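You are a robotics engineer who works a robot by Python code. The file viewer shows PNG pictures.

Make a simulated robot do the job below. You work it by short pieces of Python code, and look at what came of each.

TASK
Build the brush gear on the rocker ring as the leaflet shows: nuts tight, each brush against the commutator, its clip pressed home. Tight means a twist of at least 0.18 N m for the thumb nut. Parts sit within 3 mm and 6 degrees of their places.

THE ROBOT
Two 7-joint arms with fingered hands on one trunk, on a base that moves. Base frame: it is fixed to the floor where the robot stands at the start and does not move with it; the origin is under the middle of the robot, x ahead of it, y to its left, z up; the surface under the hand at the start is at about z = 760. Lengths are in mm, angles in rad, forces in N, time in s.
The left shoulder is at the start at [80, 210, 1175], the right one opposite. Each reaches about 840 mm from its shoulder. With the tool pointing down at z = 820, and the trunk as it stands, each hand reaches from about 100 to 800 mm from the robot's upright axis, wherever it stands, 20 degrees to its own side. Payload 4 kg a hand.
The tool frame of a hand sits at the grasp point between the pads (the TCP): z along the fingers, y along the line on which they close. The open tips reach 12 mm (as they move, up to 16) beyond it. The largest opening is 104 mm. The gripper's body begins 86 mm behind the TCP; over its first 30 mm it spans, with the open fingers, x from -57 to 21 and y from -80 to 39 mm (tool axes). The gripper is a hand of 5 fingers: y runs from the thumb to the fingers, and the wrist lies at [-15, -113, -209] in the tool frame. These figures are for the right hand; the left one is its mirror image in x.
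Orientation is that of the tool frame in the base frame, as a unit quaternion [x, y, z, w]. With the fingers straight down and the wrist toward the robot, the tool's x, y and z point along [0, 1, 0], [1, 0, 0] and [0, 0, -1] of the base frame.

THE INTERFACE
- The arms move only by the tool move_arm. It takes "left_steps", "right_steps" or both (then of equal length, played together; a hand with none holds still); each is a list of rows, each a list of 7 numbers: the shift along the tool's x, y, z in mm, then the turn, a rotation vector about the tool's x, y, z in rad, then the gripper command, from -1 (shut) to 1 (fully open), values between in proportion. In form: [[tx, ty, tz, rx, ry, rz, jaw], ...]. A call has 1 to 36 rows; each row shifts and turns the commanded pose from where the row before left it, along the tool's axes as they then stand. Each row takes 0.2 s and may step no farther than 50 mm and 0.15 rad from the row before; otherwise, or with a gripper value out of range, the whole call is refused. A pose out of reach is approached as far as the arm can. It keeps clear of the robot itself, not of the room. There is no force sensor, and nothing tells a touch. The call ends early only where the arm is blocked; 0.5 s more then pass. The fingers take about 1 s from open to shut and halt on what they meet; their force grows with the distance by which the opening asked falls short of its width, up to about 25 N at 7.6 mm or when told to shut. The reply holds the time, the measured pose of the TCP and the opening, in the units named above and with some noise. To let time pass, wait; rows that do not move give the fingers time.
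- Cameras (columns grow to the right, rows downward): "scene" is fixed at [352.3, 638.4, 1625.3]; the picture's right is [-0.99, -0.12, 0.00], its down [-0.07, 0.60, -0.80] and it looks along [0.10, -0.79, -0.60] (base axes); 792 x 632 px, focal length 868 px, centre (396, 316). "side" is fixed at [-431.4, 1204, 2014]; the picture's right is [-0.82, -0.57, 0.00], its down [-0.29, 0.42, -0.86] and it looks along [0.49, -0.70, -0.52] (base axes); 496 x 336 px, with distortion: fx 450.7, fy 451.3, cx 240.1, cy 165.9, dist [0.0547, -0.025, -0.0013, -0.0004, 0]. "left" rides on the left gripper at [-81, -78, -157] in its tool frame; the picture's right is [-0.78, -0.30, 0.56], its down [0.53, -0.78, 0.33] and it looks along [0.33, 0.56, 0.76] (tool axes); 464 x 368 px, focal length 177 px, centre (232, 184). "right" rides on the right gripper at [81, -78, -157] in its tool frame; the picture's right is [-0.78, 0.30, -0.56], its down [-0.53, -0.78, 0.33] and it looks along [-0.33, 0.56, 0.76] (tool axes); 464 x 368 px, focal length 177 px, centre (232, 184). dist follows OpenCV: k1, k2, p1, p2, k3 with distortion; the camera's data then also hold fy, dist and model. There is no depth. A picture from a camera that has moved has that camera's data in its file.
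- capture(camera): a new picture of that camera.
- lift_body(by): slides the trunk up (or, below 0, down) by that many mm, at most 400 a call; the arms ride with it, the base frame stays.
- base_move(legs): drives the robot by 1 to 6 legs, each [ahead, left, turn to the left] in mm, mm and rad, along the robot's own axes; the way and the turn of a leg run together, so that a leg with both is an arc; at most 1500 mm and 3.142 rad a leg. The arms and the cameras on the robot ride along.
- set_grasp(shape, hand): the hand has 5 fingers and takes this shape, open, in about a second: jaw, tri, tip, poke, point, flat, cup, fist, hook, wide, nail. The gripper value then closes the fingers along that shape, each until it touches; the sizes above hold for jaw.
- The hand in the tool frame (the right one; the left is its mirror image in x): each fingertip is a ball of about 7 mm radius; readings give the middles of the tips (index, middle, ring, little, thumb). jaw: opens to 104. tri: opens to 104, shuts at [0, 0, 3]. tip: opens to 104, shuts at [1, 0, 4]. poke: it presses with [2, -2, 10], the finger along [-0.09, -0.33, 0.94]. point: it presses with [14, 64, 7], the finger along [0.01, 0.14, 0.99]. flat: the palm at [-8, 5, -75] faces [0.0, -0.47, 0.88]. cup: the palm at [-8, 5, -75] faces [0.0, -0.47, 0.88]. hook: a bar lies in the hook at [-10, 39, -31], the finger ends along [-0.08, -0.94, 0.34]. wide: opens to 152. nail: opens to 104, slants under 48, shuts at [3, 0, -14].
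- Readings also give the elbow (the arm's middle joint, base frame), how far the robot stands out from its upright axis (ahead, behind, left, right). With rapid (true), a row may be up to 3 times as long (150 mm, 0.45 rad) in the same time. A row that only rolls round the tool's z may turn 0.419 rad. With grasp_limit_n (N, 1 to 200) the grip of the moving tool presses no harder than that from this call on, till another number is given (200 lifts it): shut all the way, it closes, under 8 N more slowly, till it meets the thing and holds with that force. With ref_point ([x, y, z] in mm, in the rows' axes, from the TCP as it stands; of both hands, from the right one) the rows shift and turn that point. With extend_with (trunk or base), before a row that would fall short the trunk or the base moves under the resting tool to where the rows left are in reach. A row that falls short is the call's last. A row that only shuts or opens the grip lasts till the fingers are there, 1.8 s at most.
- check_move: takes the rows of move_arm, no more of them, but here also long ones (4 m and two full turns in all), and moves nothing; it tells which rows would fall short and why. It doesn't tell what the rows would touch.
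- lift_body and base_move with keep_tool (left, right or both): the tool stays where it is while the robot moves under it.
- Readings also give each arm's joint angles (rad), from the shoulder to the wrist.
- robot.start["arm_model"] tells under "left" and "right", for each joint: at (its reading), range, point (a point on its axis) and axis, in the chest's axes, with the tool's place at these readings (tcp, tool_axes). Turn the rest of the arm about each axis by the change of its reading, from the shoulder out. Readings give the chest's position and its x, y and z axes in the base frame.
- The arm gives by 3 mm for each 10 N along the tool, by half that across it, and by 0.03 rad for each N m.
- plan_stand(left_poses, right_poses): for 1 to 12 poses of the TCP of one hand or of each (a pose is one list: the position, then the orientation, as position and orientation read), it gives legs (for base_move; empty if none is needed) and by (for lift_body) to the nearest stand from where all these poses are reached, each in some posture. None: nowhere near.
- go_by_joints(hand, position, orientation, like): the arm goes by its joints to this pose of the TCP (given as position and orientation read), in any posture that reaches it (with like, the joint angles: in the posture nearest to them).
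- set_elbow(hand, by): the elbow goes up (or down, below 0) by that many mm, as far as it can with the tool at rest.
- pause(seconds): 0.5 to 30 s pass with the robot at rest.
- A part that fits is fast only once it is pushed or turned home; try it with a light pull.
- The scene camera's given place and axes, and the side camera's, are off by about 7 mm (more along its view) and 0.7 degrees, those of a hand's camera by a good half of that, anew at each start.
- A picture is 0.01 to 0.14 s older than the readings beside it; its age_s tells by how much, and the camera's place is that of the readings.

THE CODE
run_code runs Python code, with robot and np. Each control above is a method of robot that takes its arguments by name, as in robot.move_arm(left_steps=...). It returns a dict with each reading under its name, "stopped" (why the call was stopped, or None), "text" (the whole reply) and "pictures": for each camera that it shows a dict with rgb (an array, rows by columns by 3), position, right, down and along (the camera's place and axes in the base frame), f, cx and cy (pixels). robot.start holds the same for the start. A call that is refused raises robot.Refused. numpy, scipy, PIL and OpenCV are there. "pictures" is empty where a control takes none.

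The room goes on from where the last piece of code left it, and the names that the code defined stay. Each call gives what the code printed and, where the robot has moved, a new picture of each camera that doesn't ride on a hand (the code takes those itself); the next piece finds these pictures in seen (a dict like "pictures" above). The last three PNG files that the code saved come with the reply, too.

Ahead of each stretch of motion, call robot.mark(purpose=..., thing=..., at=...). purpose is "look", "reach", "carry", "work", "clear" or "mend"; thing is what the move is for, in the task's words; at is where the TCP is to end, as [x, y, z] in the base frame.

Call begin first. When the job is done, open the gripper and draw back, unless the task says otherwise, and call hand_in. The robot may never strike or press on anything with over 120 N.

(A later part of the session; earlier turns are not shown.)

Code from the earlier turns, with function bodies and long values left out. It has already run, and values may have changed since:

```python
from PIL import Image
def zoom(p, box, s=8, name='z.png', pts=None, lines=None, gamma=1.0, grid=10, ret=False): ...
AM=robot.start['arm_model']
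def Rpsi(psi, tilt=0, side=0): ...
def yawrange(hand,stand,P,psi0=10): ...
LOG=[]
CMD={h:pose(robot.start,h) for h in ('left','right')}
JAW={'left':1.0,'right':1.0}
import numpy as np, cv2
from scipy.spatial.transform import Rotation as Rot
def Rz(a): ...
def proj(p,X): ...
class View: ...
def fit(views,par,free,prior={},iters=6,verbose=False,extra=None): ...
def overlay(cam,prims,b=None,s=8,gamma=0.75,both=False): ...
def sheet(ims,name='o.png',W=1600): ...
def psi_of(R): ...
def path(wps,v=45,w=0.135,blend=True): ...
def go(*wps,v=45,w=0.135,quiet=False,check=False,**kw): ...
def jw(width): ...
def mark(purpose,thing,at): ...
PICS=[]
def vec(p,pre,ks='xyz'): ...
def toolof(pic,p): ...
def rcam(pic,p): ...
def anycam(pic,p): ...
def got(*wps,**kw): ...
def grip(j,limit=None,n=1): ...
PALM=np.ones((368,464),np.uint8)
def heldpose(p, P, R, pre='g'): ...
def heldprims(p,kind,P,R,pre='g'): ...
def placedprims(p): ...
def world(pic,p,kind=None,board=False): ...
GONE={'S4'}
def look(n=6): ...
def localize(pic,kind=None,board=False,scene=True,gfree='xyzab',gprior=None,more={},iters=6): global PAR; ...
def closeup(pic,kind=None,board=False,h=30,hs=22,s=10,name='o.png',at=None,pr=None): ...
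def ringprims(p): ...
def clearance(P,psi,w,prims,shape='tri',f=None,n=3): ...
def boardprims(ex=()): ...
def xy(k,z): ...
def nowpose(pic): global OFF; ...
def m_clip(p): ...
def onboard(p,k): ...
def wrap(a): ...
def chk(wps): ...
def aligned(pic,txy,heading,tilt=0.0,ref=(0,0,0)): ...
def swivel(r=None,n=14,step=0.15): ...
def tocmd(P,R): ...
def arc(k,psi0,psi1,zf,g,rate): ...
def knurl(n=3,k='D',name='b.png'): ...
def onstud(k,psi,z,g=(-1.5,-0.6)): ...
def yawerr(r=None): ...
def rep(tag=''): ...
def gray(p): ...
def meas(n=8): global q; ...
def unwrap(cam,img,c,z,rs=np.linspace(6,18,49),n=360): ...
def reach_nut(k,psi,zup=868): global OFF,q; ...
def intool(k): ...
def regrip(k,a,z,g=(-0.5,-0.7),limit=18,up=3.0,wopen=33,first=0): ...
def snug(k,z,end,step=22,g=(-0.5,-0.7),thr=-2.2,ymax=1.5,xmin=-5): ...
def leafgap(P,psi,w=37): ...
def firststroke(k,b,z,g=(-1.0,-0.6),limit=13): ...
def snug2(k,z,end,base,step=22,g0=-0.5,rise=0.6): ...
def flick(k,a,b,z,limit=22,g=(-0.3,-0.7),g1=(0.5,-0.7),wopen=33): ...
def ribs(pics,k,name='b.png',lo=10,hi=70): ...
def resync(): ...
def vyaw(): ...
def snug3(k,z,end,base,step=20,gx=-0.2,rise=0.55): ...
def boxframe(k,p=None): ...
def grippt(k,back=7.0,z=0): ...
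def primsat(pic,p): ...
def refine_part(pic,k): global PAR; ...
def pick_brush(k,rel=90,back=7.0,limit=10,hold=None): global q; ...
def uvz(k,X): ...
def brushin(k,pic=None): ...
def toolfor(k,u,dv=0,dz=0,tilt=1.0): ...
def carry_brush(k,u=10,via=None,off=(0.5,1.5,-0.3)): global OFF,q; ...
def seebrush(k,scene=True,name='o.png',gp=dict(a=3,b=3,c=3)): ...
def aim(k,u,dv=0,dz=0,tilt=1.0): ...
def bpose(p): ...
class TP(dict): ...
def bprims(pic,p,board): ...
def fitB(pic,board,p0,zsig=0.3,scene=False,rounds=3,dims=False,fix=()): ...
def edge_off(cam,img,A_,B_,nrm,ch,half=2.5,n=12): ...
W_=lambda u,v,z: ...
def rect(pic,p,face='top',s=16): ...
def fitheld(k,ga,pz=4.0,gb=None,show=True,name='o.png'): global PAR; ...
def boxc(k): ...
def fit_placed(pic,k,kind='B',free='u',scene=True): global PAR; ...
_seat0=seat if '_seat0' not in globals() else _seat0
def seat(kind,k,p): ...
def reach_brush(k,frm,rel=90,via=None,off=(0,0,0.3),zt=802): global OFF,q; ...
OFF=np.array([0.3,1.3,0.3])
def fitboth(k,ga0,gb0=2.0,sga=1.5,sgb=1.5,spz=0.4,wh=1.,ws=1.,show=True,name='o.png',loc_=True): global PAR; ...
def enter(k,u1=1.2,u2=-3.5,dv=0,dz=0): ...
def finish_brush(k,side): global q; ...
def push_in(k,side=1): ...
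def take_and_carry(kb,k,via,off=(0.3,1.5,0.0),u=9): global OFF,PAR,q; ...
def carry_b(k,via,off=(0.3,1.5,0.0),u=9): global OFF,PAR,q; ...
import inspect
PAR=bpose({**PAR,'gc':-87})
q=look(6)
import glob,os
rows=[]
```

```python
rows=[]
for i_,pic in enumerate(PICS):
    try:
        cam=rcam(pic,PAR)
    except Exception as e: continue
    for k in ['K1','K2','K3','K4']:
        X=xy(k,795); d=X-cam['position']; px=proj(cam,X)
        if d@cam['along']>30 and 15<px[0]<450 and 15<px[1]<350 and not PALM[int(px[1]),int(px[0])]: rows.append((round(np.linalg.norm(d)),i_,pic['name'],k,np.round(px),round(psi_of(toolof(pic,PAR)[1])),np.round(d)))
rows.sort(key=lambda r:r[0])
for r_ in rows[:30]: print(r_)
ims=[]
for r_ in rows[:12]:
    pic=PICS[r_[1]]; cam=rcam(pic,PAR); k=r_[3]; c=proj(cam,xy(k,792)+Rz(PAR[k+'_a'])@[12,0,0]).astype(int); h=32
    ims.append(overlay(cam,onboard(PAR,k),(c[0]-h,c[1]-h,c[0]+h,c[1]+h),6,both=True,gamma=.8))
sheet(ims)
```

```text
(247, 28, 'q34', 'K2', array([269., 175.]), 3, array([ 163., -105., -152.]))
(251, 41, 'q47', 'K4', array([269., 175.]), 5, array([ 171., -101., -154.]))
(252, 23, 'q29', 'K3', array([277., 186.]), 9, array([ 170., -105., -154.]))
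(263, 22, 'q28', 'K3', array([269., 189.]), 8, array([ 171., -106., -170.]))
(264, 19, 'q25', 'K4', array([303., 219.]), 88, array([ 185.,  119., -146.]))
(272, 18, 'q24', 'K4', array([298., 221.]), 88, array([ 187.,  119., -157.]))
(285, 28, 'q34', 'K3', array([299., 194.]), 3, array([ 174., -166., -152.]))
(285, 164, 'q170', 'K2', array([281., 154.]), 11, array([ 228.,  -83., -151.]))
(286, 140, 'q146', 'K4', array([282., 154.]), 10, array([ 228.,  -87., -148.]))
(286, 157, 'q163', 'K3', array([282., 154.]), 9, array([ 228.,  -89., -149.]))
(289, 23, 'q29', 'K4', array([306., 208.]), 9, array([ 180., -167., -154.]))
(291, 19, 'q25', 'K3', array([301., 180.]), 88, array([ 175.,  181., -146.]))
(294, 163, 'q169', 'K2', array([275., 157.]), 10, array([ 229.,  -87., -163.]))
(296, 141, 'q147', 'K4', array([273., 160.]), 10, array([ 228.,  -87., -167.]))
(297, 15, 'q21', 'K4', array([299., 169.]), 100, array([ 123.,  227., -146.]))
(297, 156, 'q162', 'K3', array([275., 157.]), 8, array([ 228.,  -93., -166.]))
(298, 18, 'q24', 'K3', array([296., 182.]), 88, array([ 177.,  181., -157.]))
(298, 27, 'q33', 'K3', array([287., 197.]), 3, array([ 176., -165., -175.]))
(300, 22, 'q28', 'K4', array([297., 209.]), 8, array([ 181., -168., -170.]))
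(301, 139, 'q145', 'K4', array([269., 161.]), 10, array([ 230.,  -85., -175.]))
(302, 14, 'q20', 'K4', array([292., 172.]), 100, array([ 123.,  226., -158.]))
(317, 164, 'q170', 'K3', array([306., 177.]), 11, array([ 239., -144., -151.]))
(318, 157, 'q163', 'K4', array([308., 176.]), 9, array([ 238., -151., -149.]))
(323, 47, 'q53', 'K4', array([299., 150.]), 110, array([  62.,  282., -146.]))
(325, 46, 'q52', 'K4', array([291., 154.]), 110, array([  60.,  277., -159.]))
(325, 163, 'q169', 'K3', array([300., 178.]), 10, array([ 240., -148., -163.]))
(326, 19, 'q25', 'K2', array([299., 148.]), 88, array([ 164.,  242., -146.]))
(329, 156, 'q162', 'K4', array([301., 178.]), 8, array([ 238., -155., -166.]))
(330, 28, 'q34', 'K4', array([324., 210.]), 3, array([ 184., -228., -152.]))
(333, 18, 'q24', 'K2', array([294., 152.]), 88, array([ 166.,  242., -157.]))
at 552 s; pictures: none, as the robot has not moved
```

View /workdir/runs/start0/o.png

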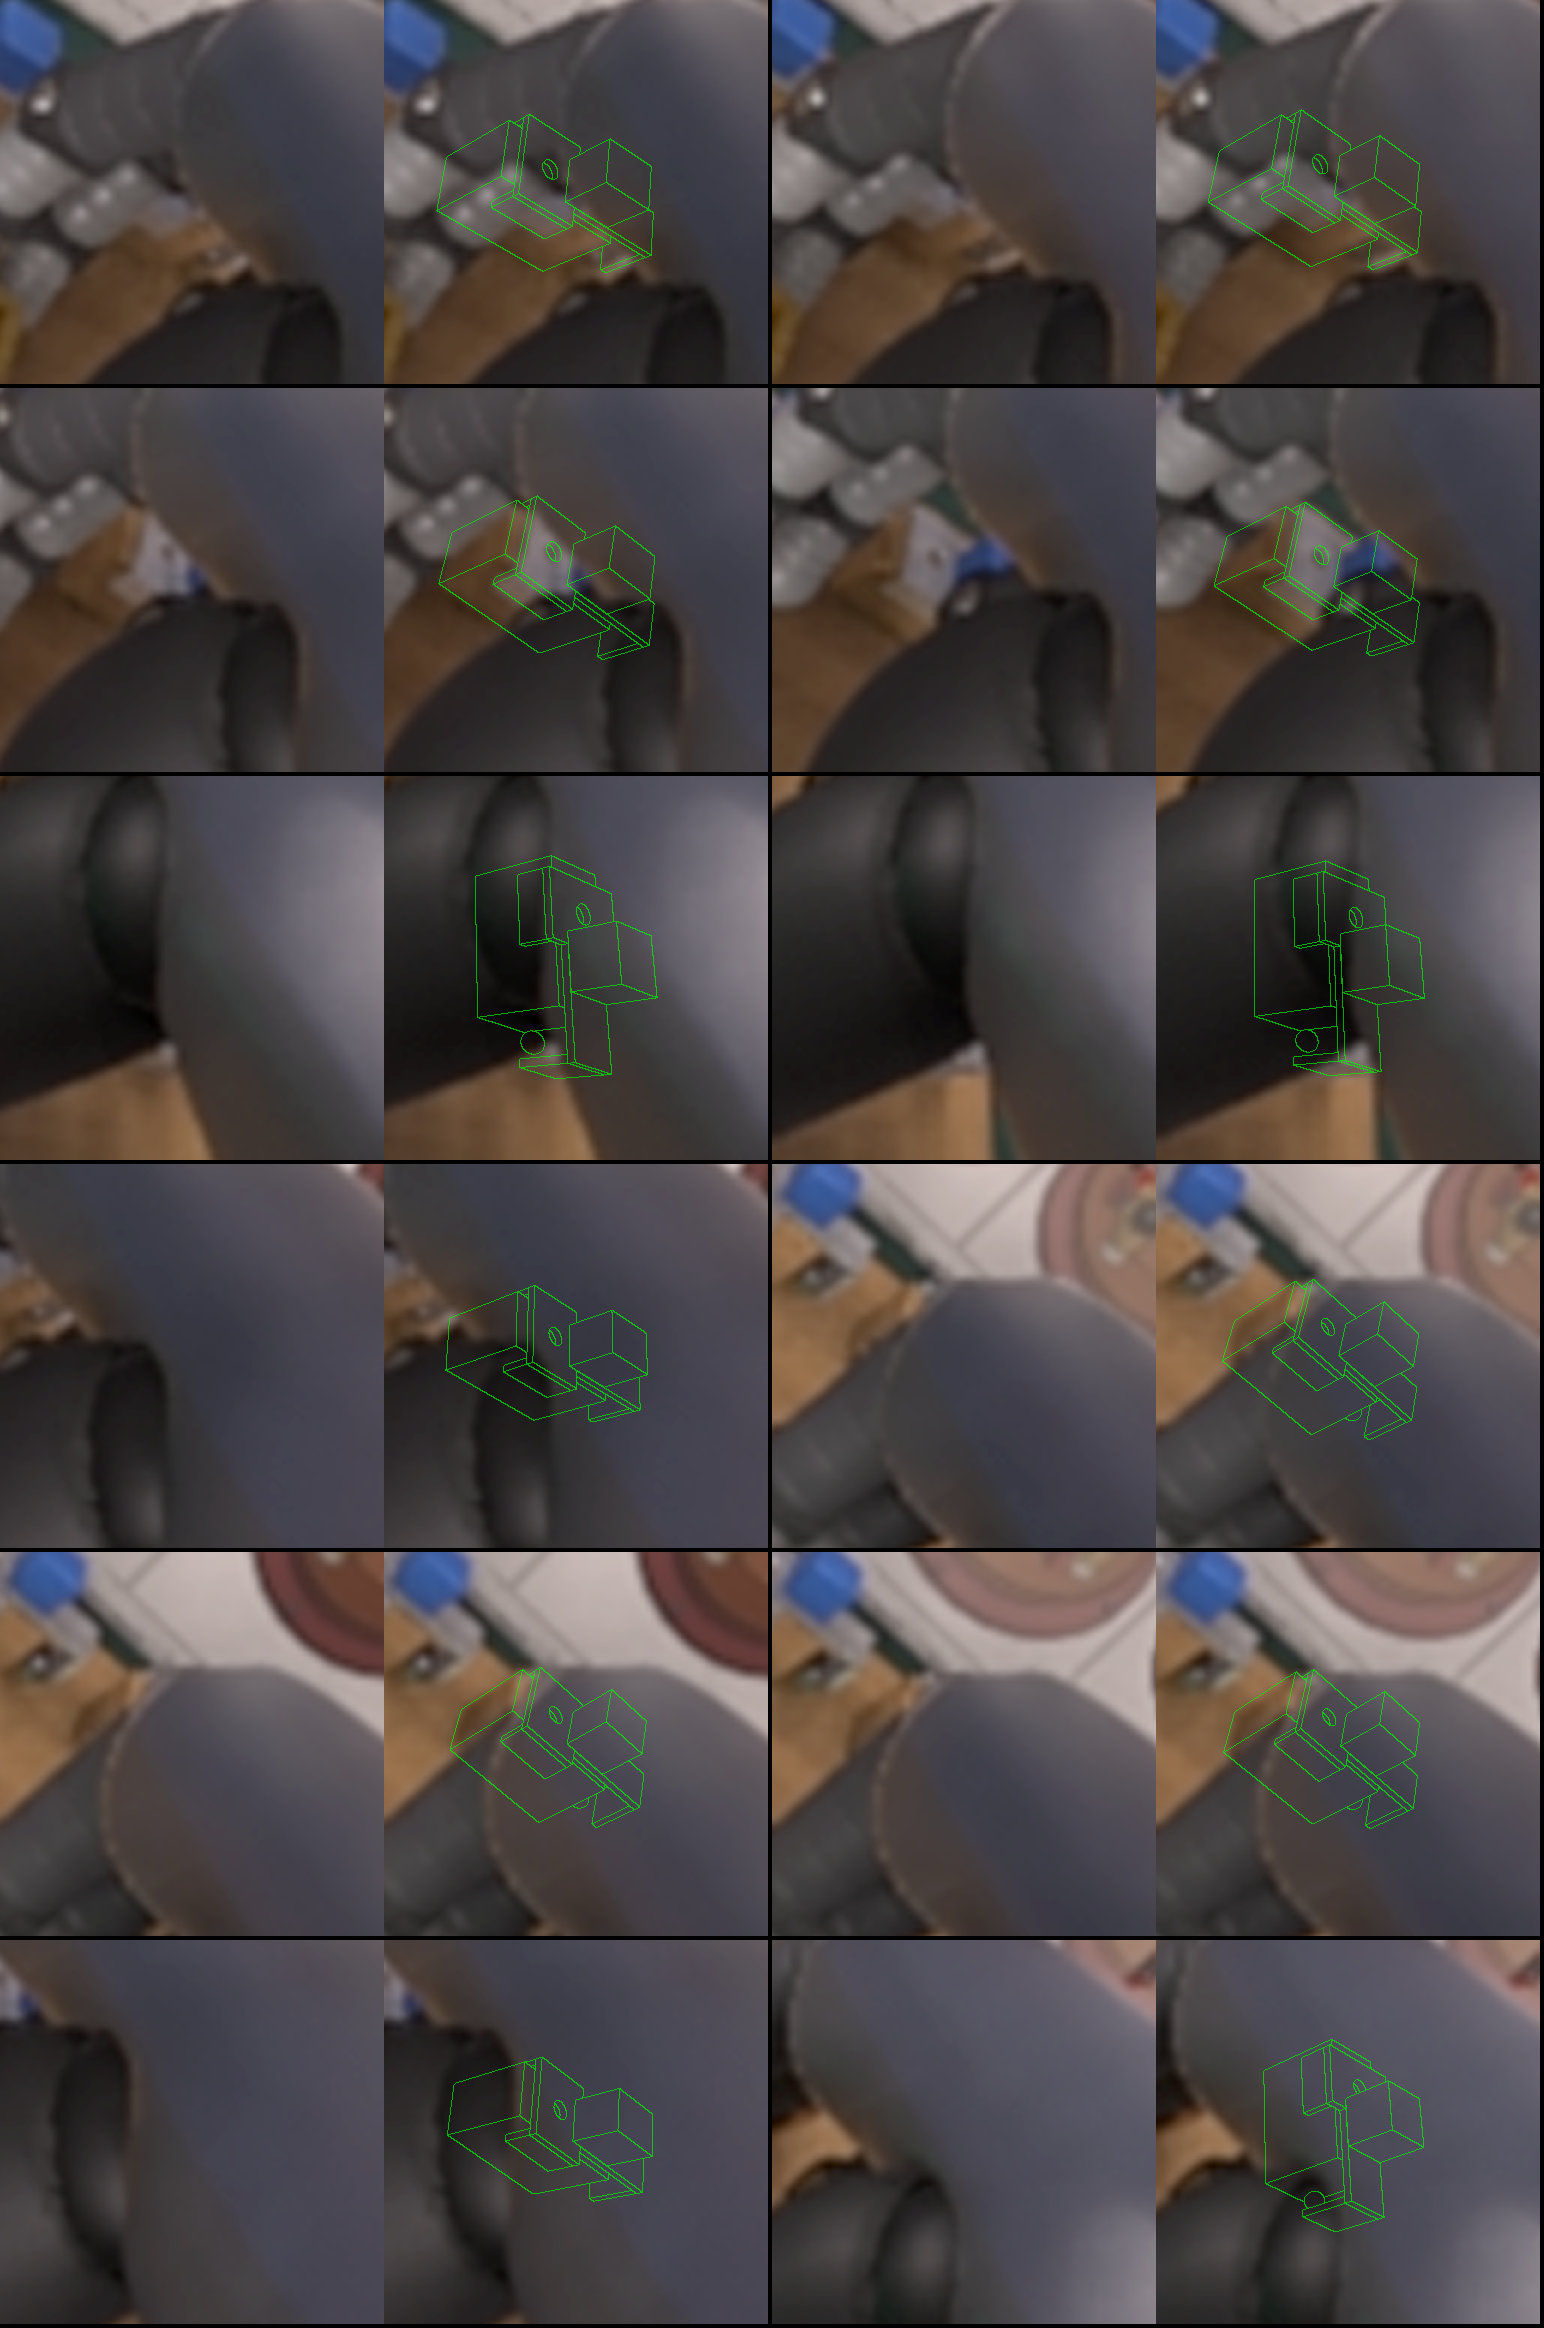

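```python
rows=[]
for i_,pic in enumerate(PICS):
    try:
        cam=rcam(pic,PAR)
    except Exception as e: continue
    for k in ['K1','K2','K3','K4']:
        X=xy(k,795); d=X-cam['position']; px=proj(cam,X)
        if d@cam['along']>30 and 15<px[0]<450 and 15<px[1]<350 and PALM[int(px[1]),int(px[0])]: rows.append((round(np.linalg.norm(d)),i_,pic['name'],k,np.round(px),round(psi_of(toolof(pic,PAR)[1])),np.round(d)))
rows.sort(key=lambda r:r[0])
for r_ in rows[:24]: print(r_)
ims=[]
for r_ in rows[:8]:
    pic=PICS[r_[1]]; cam=rcam(pic,PAR); k=r_[3]; c=proj(cam,xy(k,792)+Rz(PAR[k+'_a'])@[12,0,0]).astype(int); h=28
    ims.append(overlay(cam,onboard(PAR,k),(c[0]-h,c[1]-h,c[0]+h,c[1]+h),7,both=True,gamma=.8))
sheet(ims)
```

```text
(181, 122, 'q128', 'K4', array([149., 132.]), 0, array([ 102.,   30., -147.]))
(190, 121, 'q127', 'K4', array([146., 138.]), 0, array([ 102.,   30., -157.]))
(192, 94, 'q100', 'K4', array([177., 128.]), 40, array([  87.,   89., -145.]))
(196, 122, 'q128', 'K3', array([65., 88.]), 0, array([  92.,   92., -147.]))
(201, 93, 'q99', 'K4', array([171., 132.]), 40, array([  85.,   92., -157.]))
(204, 121, 'q127', 'K3', array([66., 98.]), 0, array([  92.,   92., -157.]))
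(206, 34, 'q40', 'K3', array([178., 119.]), 8, array([ 135.,   36., -151.]))
(211, 34, 'q40', 'K4', array([225., 154.]), 8, array([ 145.,  -25., -151.]))
(214, 23, 'q29', 'K1', array([201., 130.]), 9, array([ 148.,   17., -154.]))
(216, 41, 'q47', 'K2', array([189., 121.]), 5, array([ 150.,   22., -154.]))
(218, 34, 'q40', 'K2', array([117.,  77.]), 8, array([ 124.,   97., -151.]))
(220, 28, 'q34', 'K1', array([232., 152.]), 3, array([ 153.,  -45., -152.]))
(223, 72, 'q78', 'K4', array([149.,  80.]), 40, array([  79.,  147., -148.]))
(223, 94, 'q100', 'K3', array([145.,  74.]), 40, array([  77.,  151., -145.]))
(224, 41, 'q47', 'K1', array([134.,  82.]), 5, array([ 140.,   83., -154.]))
(225, 23, 'q29', 'K2', array([242., 161.]), 9, array([ 159.,  -44., -154.]))
(226, 41, 'q47', 'K3', array([233., 150.]), 5, array([ 161.,  -39., -154.]))
(227, 22, 'q28', 'K1', array([196., 138.]), 8, array([ 149.,   15., -170.]))
(227, 33, 'q39', 'K3', array([174., 132.]), 8, array([ 138.,   36., -177.]))
(229, 71, 'q77', 'K4', array([145.,  83.]), 40, array([  77.,  150., -155.]))
(232, 33, 'q39', 'K4', array([217., 162.]), 8, array([ 148.,  -26., -177.]))
(232, 40, 'q46', 'K2', array([181., 126.]), 5, array([ 152.,   26., -173.]))
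(232, 93, 'q99', 'K3', array([140.,  80.]), 40, array([  75.,  154., -157.]))
(232, 150, 'q156', 'K4', array([259., 170.]), 94, array([  83.,  157., -149.]))
at 552 s; pictures: o.png
```

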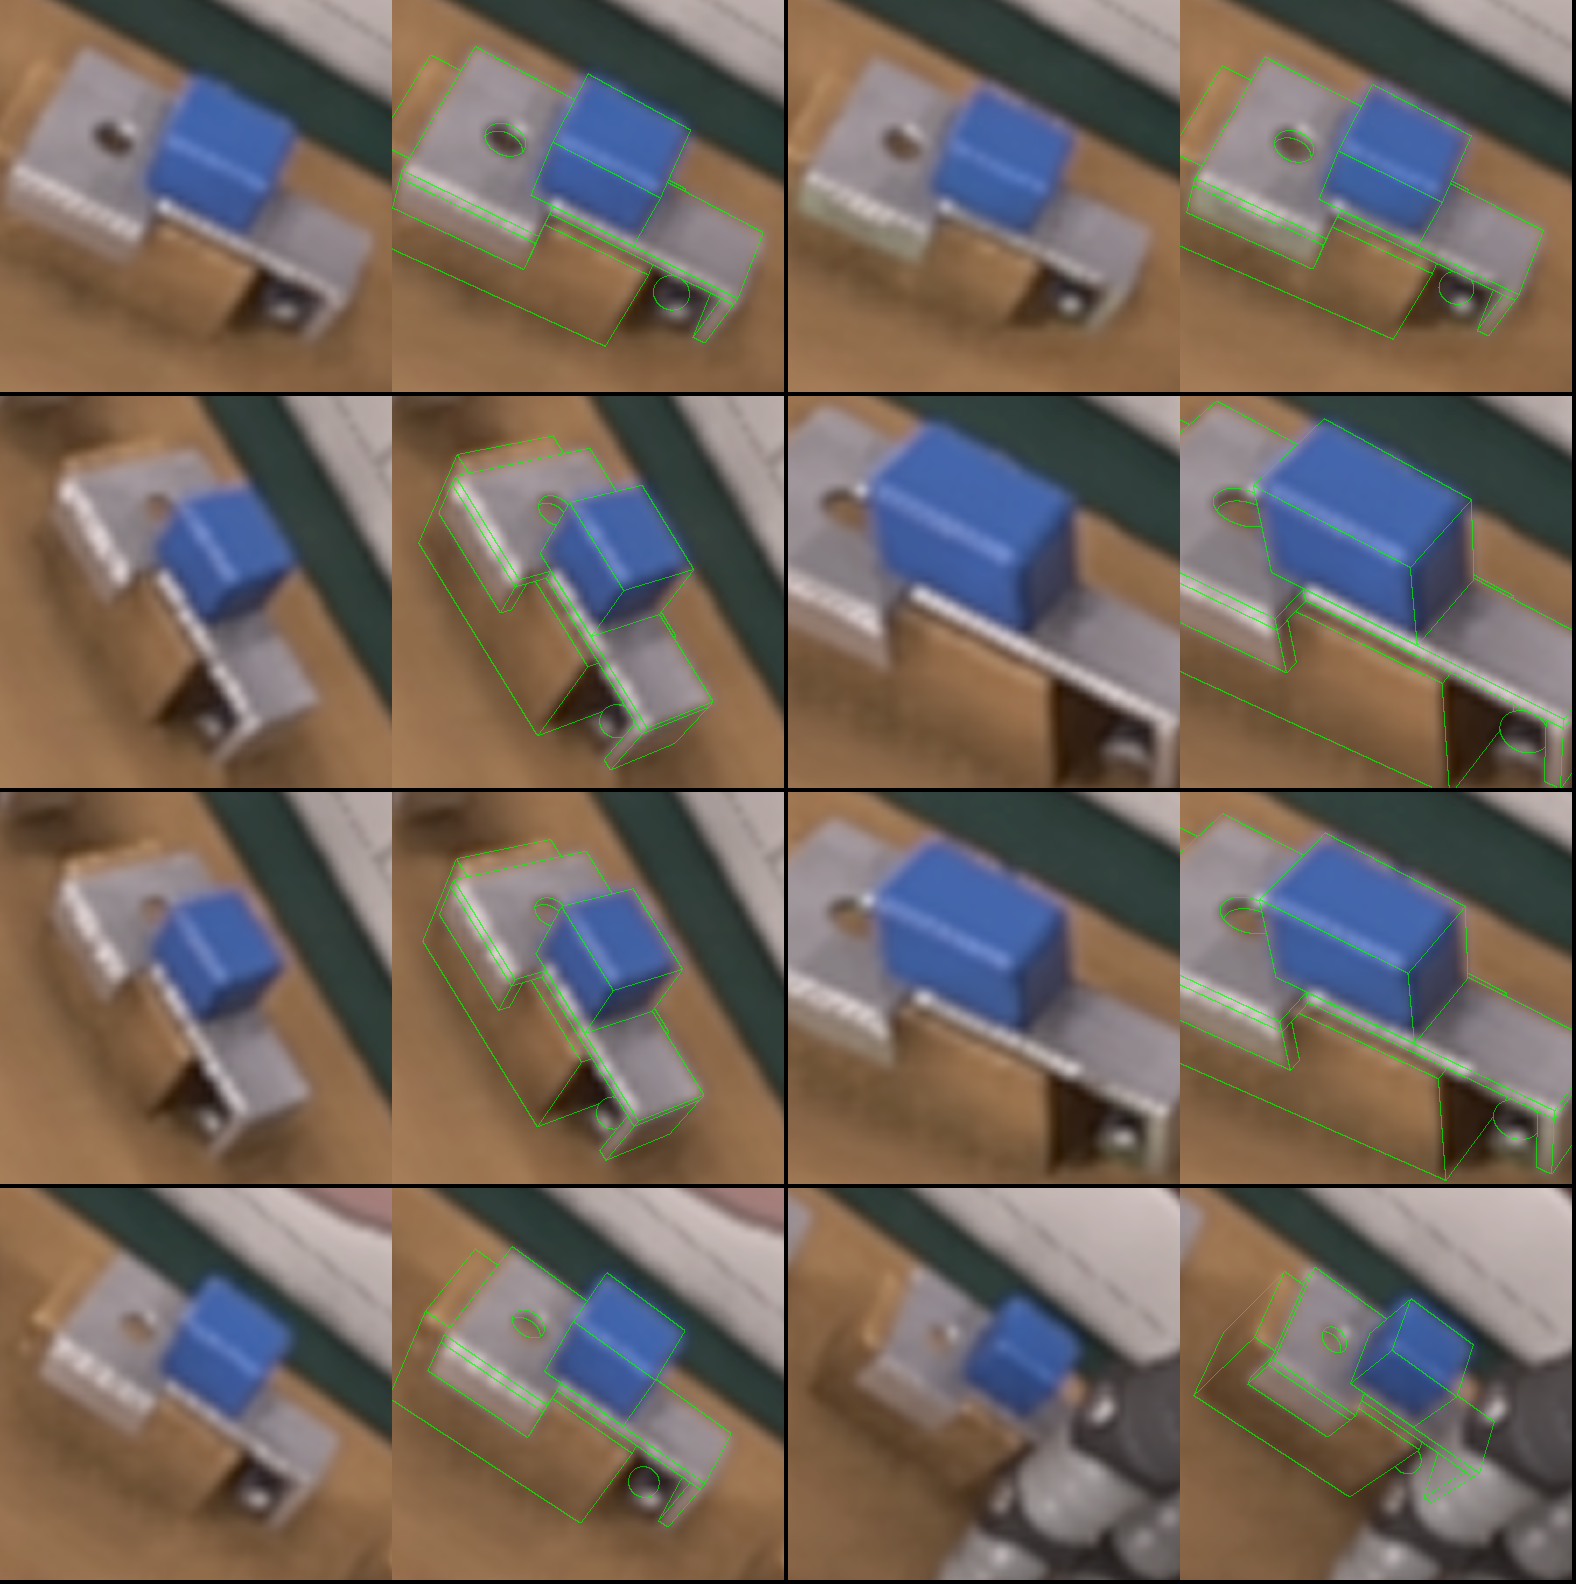

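```python
ims=[]
for r_ in [rows[i] for i in (0,1,3,5,6,8,9,10,12,13,14,2)]:
    pic=PICS[r_[1]]; cam=rcam(pic,PAR); k=r_[3]; c=proj(cam,xy(k,793-11)+Rz(PAR[k+'_a'])@[27,0,0]).astype(int); h=13
    ims.append(overlay(cam,onboard(PAR,k),(c[0]-h,c[1]-h,c[0]+h,c[1]+h),10,both=True,gamma=.55))
sheet(ims)
```

```text
at 552 s; pictures: o.png
```

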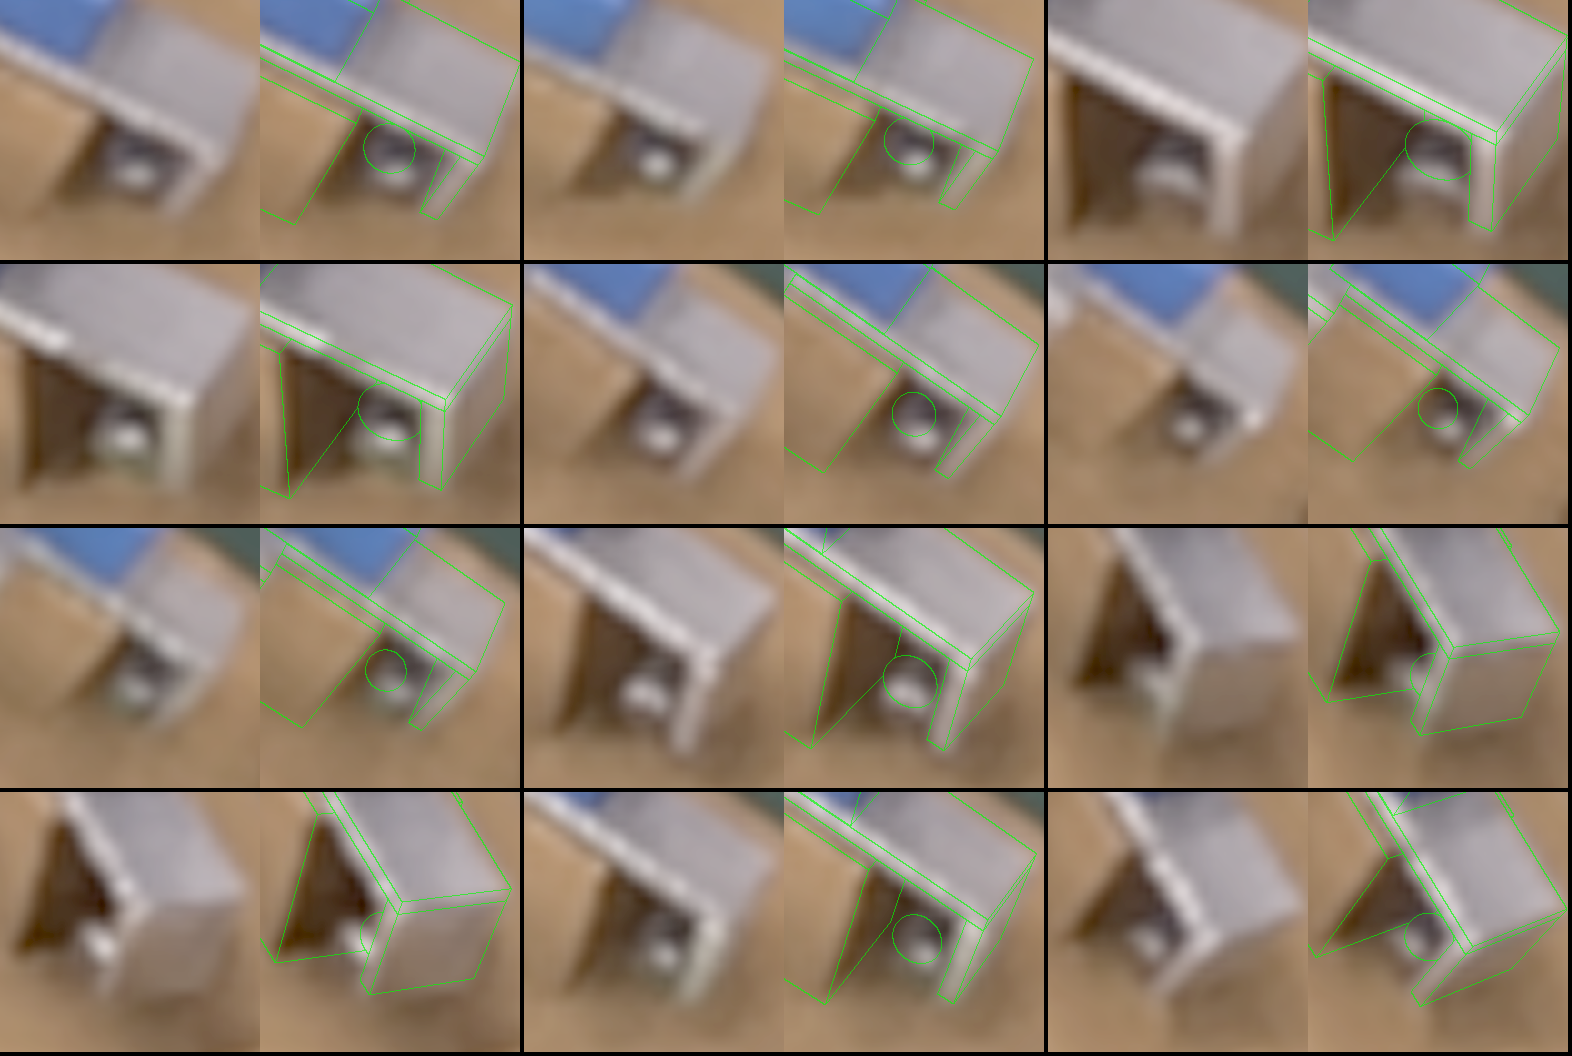

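```python
PAR.update(k_pu=28.,k_pz=13.,k_pr=4.,k_d=14.5)
def kpt(k,u=12.2,z=13.5):
    return xy(k,PAR['zbd']+PAR['k_z'])+Rz(PAR[k+'_a'])@[u,0,z]
def kseat(k,u=12.2,v=0,z=13.5):
    t,R=seat('K',k,PAR); return t+R@[u,v,z]
def khead(k):
    t,R=seat('K',k,PAR); return np.degrees(np.arctan2(R[1,0],R[0,0]))
for k in 'ABCD': print(k,kseat(k),khead(k)+90)
```

```text
A [ 735.26 -566.46  846.73] 52.84976816688338
B [ 643.1  -582.91  846.86] -36.2260283954074
C [ 627.27 -490.2   847.04] 233.17563959217793
D [ 719.39 -474.96  846.75] 142.29596305646808
at 552 s; pictures: none, as the robot has not moved
```

```python
P0=CMD['right'][0]
a=P0+[-8,5,45]; T4=kpt('K4')
print(chk([(a,-125),(T4+[0,0,50],10),(T4,10),(T4+[0,0,60],12),(kseat('D')+[0,0,25],90),(kseat('D')+[0,0,25],142.3),(kseat('D'),142.3),(kseat('D')-[0,0,6],145)]))
print(np.array(AM['right']['range']))
st=(141,-269,np.degrees(0.17),1176)
for k in 'ABCD': print(k,yawrange('right',st,kseat(k)),yawrange('right',st,kseat(k)+[0,0,25]))
for k in ['K1','K2','K3','K4']: print(k,kpt(k),yawrange('right',st,kpt(k)),leafgap(kpt(k),10,25))
for u_,z_ in ((12.2,12),(12.2,14),(14,14),(14,16),(14,19)):
    for w_ in (8,14):
        f=np.array([[.7,w_/2+7,4]]*4+[[0,-w_/2-7.5,3]])
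        print(u_,z_,w_,clearance(kseat('A',u_,0,z_),khead('A')+90,w_,placedprims(PAR)+ringprims(PAR),'tip',f,n=2))
```

```text
every row is in reach
[[-1.87  1.87]
 [-1.15  2.16]
 [-2.57  2.57]
 [ 0.03  2.57]
 [-2.86  2.86]
 [-2.01  2.01]
 [-3.    3.  ]]
A [-158, 118] [-158, 124]
B [-212, 184] [-212, 184]
C [-206, 208] [-206, 208]
D [-176, 172] [-176, 172]
K1 [585.22  -5.37 806.53] [-44, 136] (41.2, 55.2)
K2 [595.49 -66.15 806.53] [-68, 148] (40.1, 54.0)
K3 [ 606.59 -127.    806.53] [-98, 172] (38.3, 52.2)
K4 [ 616.67 -188.75  806.53] [-134, 214] (37.4, 51.4)
12.2 12 8 [(-3.4, 'onNAb'), (1.6, 'onHAbox')]
12.2 12 14 [(-3.9, 'onNAb'), (1.3, 'stAtip')]
12.2 14 8 [(-1.6, 'onNAb'), (3.6, 'onHAbox')]
12.2 14 14 [(-3.4, 'onNAb'), (2.1, 'stAtip')]
14 14 8 [(-1.2, 'onNAb'), (3.7, 'onHAbox')]
14 14 14 [(-2.6, 'onNAb'), (3.2, 'stAtip')]
14 16 8 [(0.5, 'onNAb'), (5.6, 'onHAbox')]
14 16 14 [(-1.4, 'onNAb'), (3.9, 'stAtip')]
14 19 8 [(2.3, 'onNAb'), (7.1, 'stAtip')]
14 19 14 [(0.9, 'onNAb'), (5.4, 'stAtip')]
at 552 s; pictures: scene, side
```

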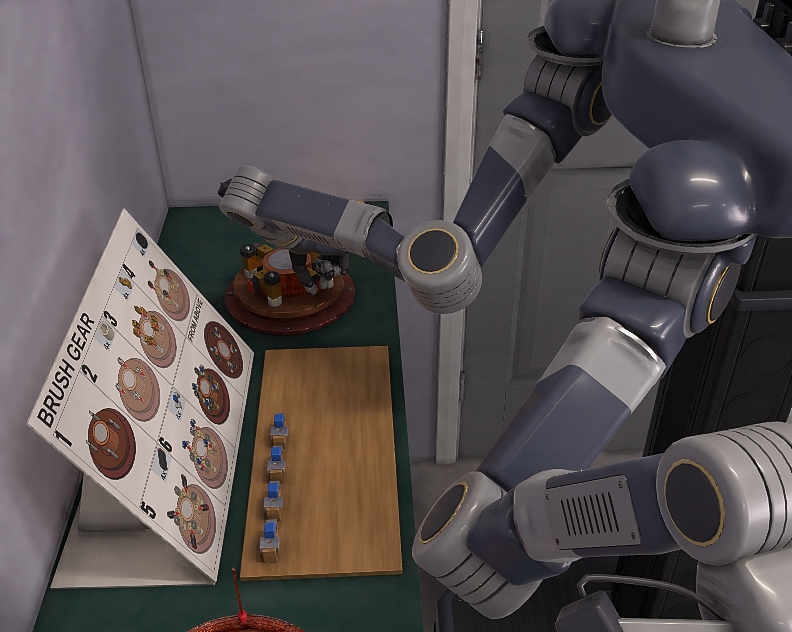

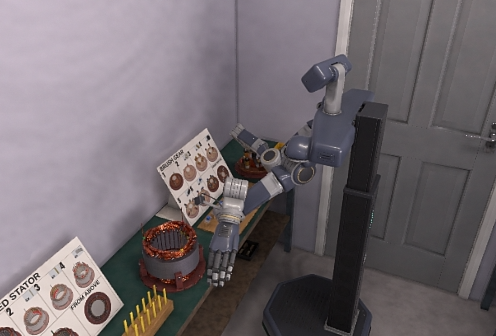

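```python
TILT=Rot.from_euler('x',-3,degrees=True).as_matrix()
def Rk(psi): return Rpsi(psi)@TILT
GU,GZ=10.5,14.4
def reach_clip(k,first,via,off=(0,0,0.3),h=17):
    """first: waypoints (true places) that leave the last job"""
    global q,OFF
    psi0=psi_of(CMD['right'][1]); psi=wrap(PAR[k+'_a']+90); d=psi-psi0
    mark('reach','clip',kpt(k,GU,GZ)); T=kpt(k,GU,GZ+h); off=np.array(off,float)
    wps=[(np.array(w[0])-OFF,)+tuple(w[1:]) for w in first]; OFF=off
    wps+=[(np.array(via,float)-off,psi0+0.6*d,jw(24),45),(T+[0,-4,22]-off,Rk(psi),None,45),(T-off,Rk(psi),None,12)]
    ps,js=path(wps); gaps=[min(leafgap(p_,R_,25)) for p_,R_ in ps]; print('leaflet gap',min(gaps),'rows',len(ps)); assert min(gaps)>8
    r=go(*wps,check=True); print(r['right_joint angles'],r['right_elbow'])
    q=look(10); return localize(q,board=True)
P,R=nowpose(q); OFF=np.array([0.3,1,-0.3]); P=CMD['right'][0]+OFF; c,Rb=boxc('C'); psi0=psi_of(CMD['right'][1])
a=P+Rb[:,0]*8+[0,0,4]; b=a+Rb[:,0]*3; b[2]=868
reach_clip('K4',[(a,psi0,None,6),(b,psi0+12,jw(18),24)],(600,-320,872))
closeup(q,board=True,at=kpt('K4',10,3),h=40,hs=24)
```

```text
leaflet gap 47.6 rows 22
t=556.9 P=[ 616.2 -187.2  823.5] psi=10.1 w=24.5 err=[-0.18 -0.12 -0.63] rot=[-0.03  0.15 -0.02]
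[-1.539, 0.705, 1.36, 1.695, -0.738, -1.105, 0.044] [214.0, -275.8, 942.3]
tool [ 615.51 -188.18  823.88] -reading [-0.69 -0.98  0.38] -cmd [-0.87 -1.1  -0.25] rot-cmd [-0.24  0.11  0.03]
at 557 s; pictures: scene, side, o.png
```

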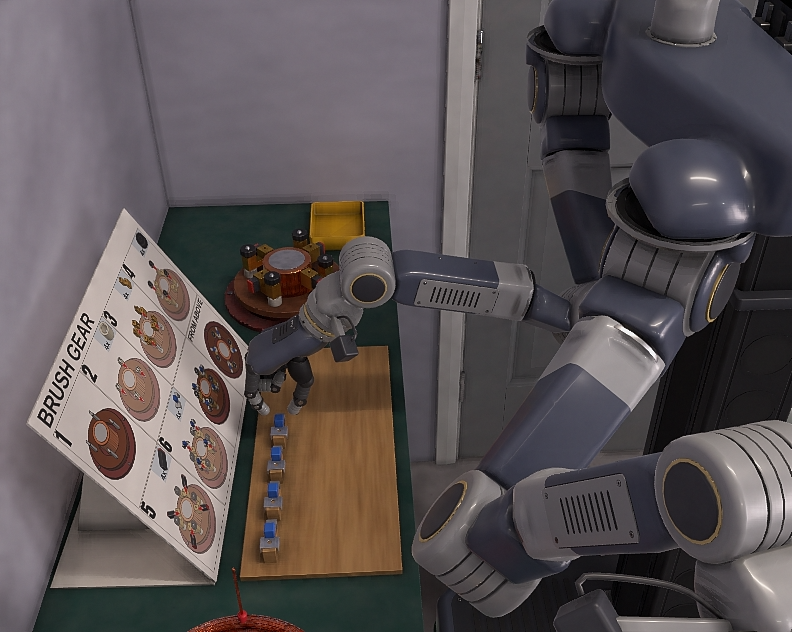

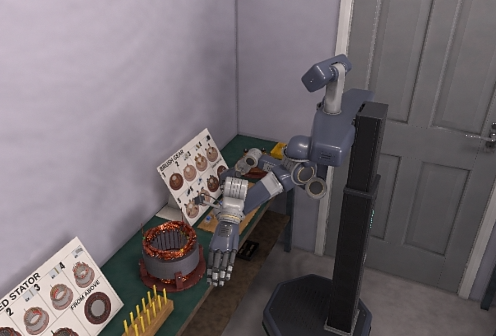

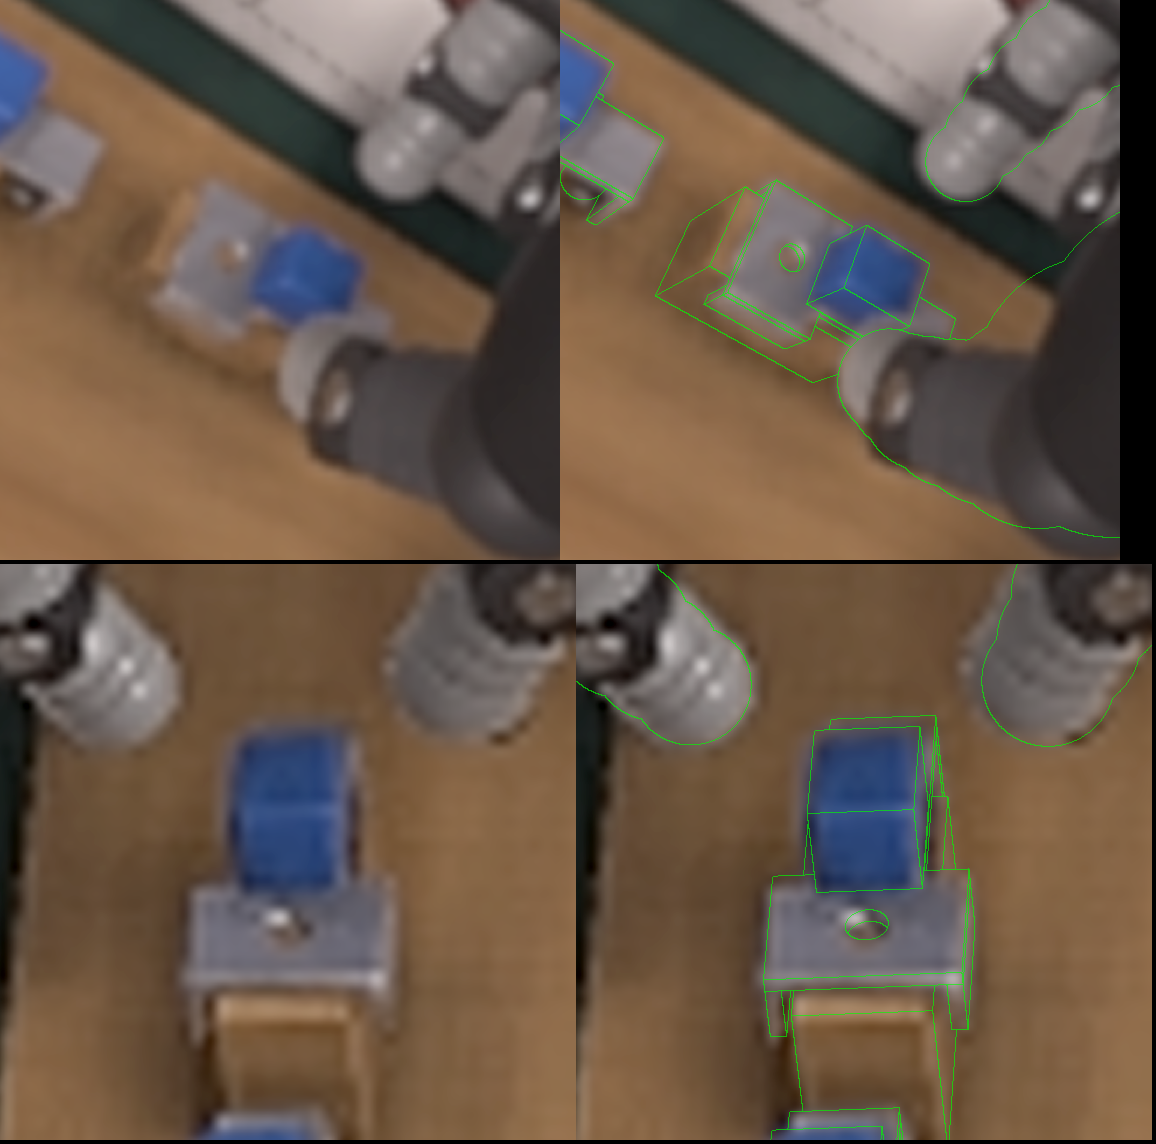

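```python
def pick_clip(k,limit=14):
    global q,PAR
    refine_part(q,k); P,R=nowpose(q); psi=wrap(PAR[k+'_a']+90)
    Rn=Rk(psi); Rc=Rn@R.T@CMD['right'][1]; T=kpt(k,GU,GZ)-Rn@[0.4,-0.3,0]
    mid=T+[0,0,8]
    got((mid,Rc,jw(22),8),(T,Rc,jw(20),6))
    r=grip(-1,limit); print(r['right_fingertips'])
    GONE.add(k); q=look(10); P,R=localize(q,board=True)
    t=R.T@(xy(k,PAR['zbd']+PAR['k_z'])-P); 
    Rp=Rpsi(0)@R.T@Rz(PAR[k+'_a']); gc=np.degrees(np.arctan2(Rp[1,0],Rp[0,0])); rv=np.degrees(Rot.from_matrix(Rp@Rz(-gc)).as_rotvec())
    PAR.update(gx=t[0],gy=t[1],gz=t[2],ga=rv[0],gb=rv[1],gc=gc); print('expected',t,rv,gc)
    return localize(q,'K',board=True,scene=True,gfree='xyc',gprior=dict(c=5))
pick_clip('K4')
P,R=toolof(q,PAR); closeup(q,'K',board=True,at=heldpose(PAR,P,R)[0]+[1,-6,3],h=30,hs=24)
```

```text
K4 [-0.13, 0.87, 0.18]
t=557.9 P=[ 617.6 -186.8  808. ] psi=10.1 w=17.6 err=[ 0.09 -1.36  0.3 ] rot=[ 0.05  0.29 -0.15]
t=559.2 P=[ 617.6 -186.7  808.2] psi=10.1 w=6.4 err=[ 0.09 -1.26  0.5 ] rot=[ 0.05  0.29 -0.15]
[[1.1, 10.4, 4.4], [-8.9, -3.2, -52.9], [-25.4, -6.7, -59.5], [-36.1, -7.7, -65.7], [0.3, -11.3, 3.0]]
tool [ 616.55 -185.97  808.68] -reading [-1.05  0.73  0.48] -cmd [-0.96 -0.53  0.98] rot-cmd [0.06 0.35 0.02]
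expected [10.23 -1.08 15.68] [-0.34  2.81 -0.01] -89.96627253736166
tool [ 616.44 -186.    808.77] -reading [-1.16  0.7   0.57] -cmd [-1.07 -0.56  1.07] rot-cmd [0.03 0.39 0.05]
held in tool [ 9.1  -1.07 15.68] [ -0.34   2.81 -88.52] world [ 614.49 -177.02  793.11] up [0.04 0.03] u-heading -78.2
at 559 s; pictures: scene, side, o.png
```

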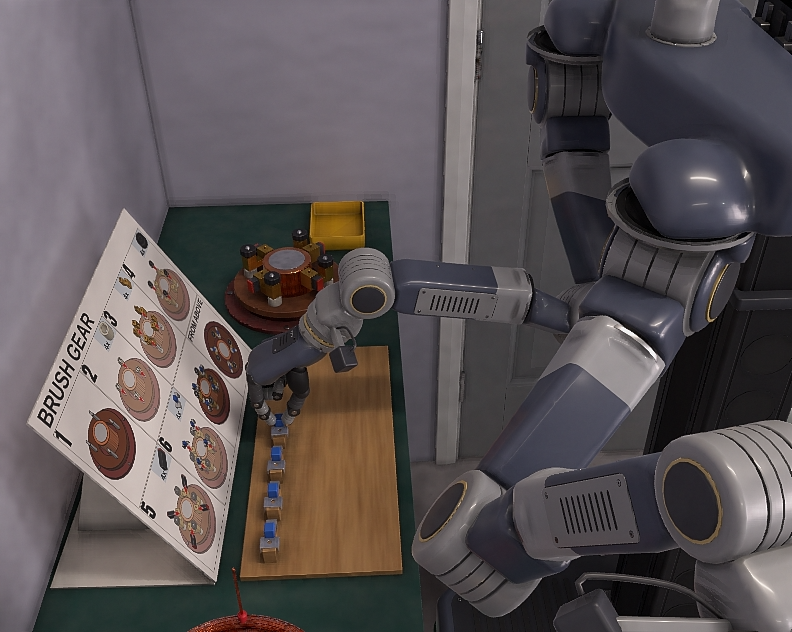

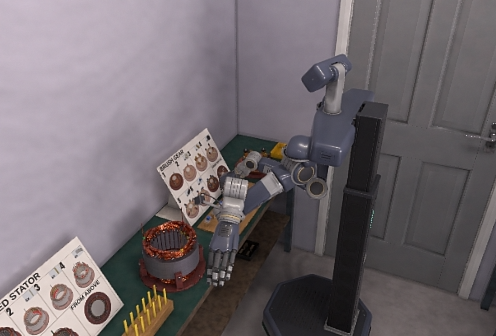

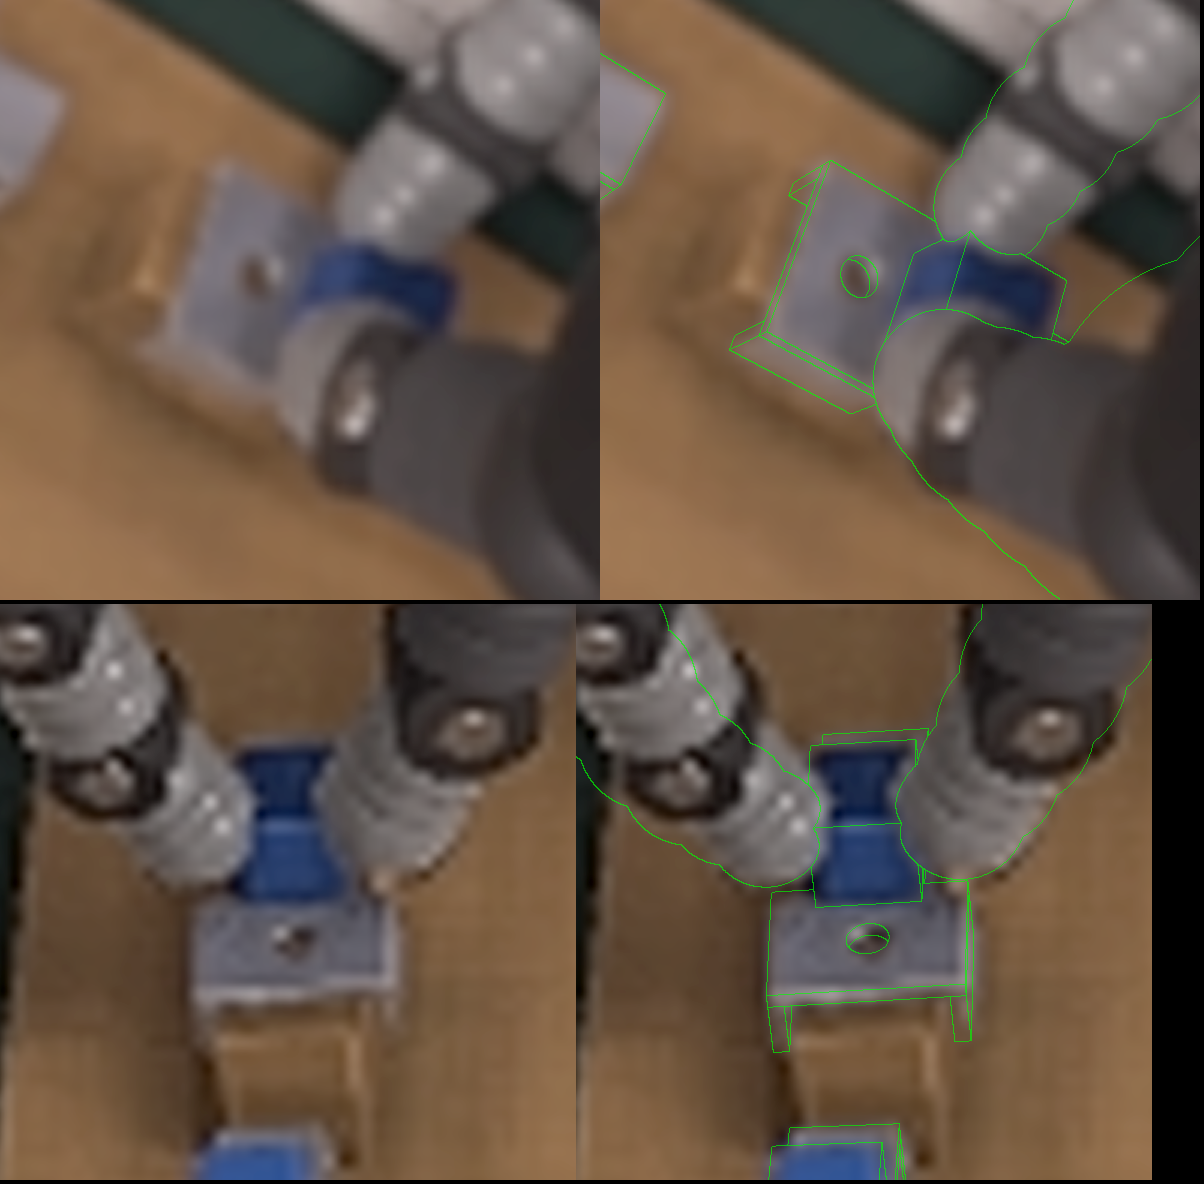

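```python
def fitK(pic,free='xyzabc',scene=True,board=False,prior={},p0=None,extra=None,iters=12,fs=.55):
    p=dict(p0 or PAR); fr={};pr={}
    for k in free: fr['g'+k]=.3 if k in 'xyz' else 1.; pr['g'+k]=(p['g'+k],prior.get(k,2 if k in 'xyz' else 4)/3)
    W=lambda p:world(pic,p,'K',board)+(extra(p) if extra else [])
    V=[View(lambda p:(rcam(pic,p),W(p)),p,.95,focus=['held'],skip=['F'],mask=PALM)]
    if scene: V.append(View(lambda p:(anycam(pic['scene'],p),W(p)),p,fs,focus=['held'],skip=['F']))
    p,sd=fit(V,p,fr,pr,iters=iters)
    t,Rp=heldpose(p,*toolof(pic,p)); print('g',vec(p,'g'),vec(p,'g','abc'),'world',t,'roll/pitch(nose up)',np.degrees([np.arcsin(Rp[2,1]),-np.arcsin(Rp[2,0])]),'head %.1f'%np.degrees(np.arctan2(Rp[1,0],Rp[0,0])),{k:round(float(v),2) for k,v in sd.items()} if isinstance(sd,dict) else sd)
    return p
stand=lambda p:onboard(p,'K4')[-1:]
p1=fitK(q,board=True,extra=stand); p2=fitK(q,board=True,extra=stand,scene=False); p3=fitK(q,'xyc',board=True,extra=stand,scene=False)
print(chk([(kpt('K4',GU,GZ+30),Rk(10)),(kseat('D',GU,0,GZ+45)+[-40,60,0],Rk(90)),(kseat('D',GU,0,GZ+25),Rk(142.3)),(kseat('D',GU,0,GZ-5),Rk(142.3))]))
swivel(n=5)
```

```text
g [ 9.03 -1.01 15.37] [  1.74   3.74 -88.14] world [ 614.55 -177.08  793.42] roll/pitch(nose up) [-0.9   2.09] head -77.8 {'gx': 0.09, 'gy': 0.04, 'gz': 0.11, 'ga': 0.24, 'gb': 0.26, 'gc': 0.24}
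g [ 8.78 -0.64 17.12] [  1.46   6.54 -87.74] world [ 615.04 -177.24  791.68] roll/pitch(nose up) [-3.69  1.93] head -77.5 {'gx': 0.07, 'gy': 0.09, 'gz': 0.04, 'ga': 0.41, 'gb': 0.38, 'gc': 0.49}
g [ 9.06 -1.17 15.68] [ -0.34   2.81 -87.11] world [ 614.41 -177.08  793.1 ] roll/pitch(nose up) [-0.04 -0.02] head -76.8 {'gx': 0.07, 'gy': 0.09, 'gc': 0.51}
Traceback (most recent call last):
  File "code169", line 12, in <module>
    print(chk([(kpt('K4',GU,GZ+30),Rk(10)),(kseat('D',GU,0,GZ+45)+[-40,60,0],Rk(90)),(kseat('D',GU,0,GZ+25),Rk(142.3)),(kseat('D',GU,0,GZ-5),Rk(142.3))]))
          ~~~^^^^^^^^^^^^^^^^^^^^^^^^^^^^^^^^^^^^^^^^^^^^^^^^^^^^^^^^^^^^^^^^^^^^^^^^^^^^^^^^^^^^^^^^^^^^^^^^^^^^^^^^^^^^^^^^^^^^^^^^^^^^^^^^^^^^^^^^^^^^
  File "code40", line 19, in chk
    def chk(wps): return robot.check_move(right_steps=longrows(wps))['text'].split('right fingertips')[0].strip()
                                                      ~~~~~~~~^^^^^
  File "code40", line 17, in longrows
    R2=Rpsi(psi); P2=np.array(P2,float); rows.append([float(v) for v in list(R.T@(P2-P))+list(Rot.from_matrix(R.T@R2).as_rotvec())+[JAW['right']]]); P,R=P2,R2
  File "code6", line 17, in Rpsi
    R=np.array([[-s,c,0],[c,s,0],[0,0,-1.]])
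ValueError: setting an array element with a sequence. The requested array has an inhomogeneous shape after 2 dimensions. The detected shape was (3, 3) + inhomogeneous part.
at 559 s; pictures: none, as the robot has not moved
```

```python
def chk(wps):
    P,R=CMD['right']; rows=[]
    for P2,psi in wps:
        R2=Rpsi(psi) if np.isscalar(psi) else psi; P2=np.array(P2,float); rows.append([float(v) for v in list(R.T@(P2-P))+list(Rot.from_matrix(R.T@R2).as_rotvec())+[JAW['right']]]); P,R=P2,R2
    return robot.check_move(right_steps=rows)['text'].split('right fingertips')[0].strip()
print(chk([(kpt('K4',GU,GZ+30),Rk(10)),(kseat('D',GU,0,GZ+45)+[-40,60,0],Rk(90)),(kseat('D',GU,0,GZ+25),Rk(142.3)),(kseat('D',GU,0,GZ-5),Rk(142.3))]))
print(LOG[-1]['right_joint angles']); swivel(n=5)
```

```text
every row is in reach
[-1.546, 0.677, 1.379, 1.662, -0.716, -1.065, 0.07]
1 [-1.48  0.54  1.19  1.66 -0.64 -1.15  0.19] [ 225. -314.  916.]
1 [-1.36  0.44  0.98  1.66 -0.57 -1.22  0.3 ] [ 243. -343.  901.]
1 [-1.21  0.37  0.76  1.66 -0.52 -1.27  0.38] [ 259. -365.  892.]
1 [-1.04  0.32  0.54  1.66 -0.47 -1.3   0.44] [ 273. -383.  887.]
1 [-0.86  0.3   0.31  1.66 -0.43 -1.33  0.5 ] [ 285. -397.  885.]
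-1 [-1.57  0.83  1.54  1.66 -0.79 -0.96 -0.07] [ 198. -245.  975.]
-1 [-1.56  1.    1.69  1.66 -0.85 -0.83 -0.21] [ 195. -213. 1017.]
-1 [-1.53  1.16  1.83  1.66 -0.89 -0.71 -0.37] [ 201. -187. 1063.]
-1 [-1.47  1.32  1.96  1.66 -0.9  -0.58 -0.54] [ 215. -169. 1109.]
-1 [-1.41  1.45  2.08  1.66 -0.88 -0.46 -0.72] [ 236. -161. 1151.]
at 559 s; pictures: scene, side
```

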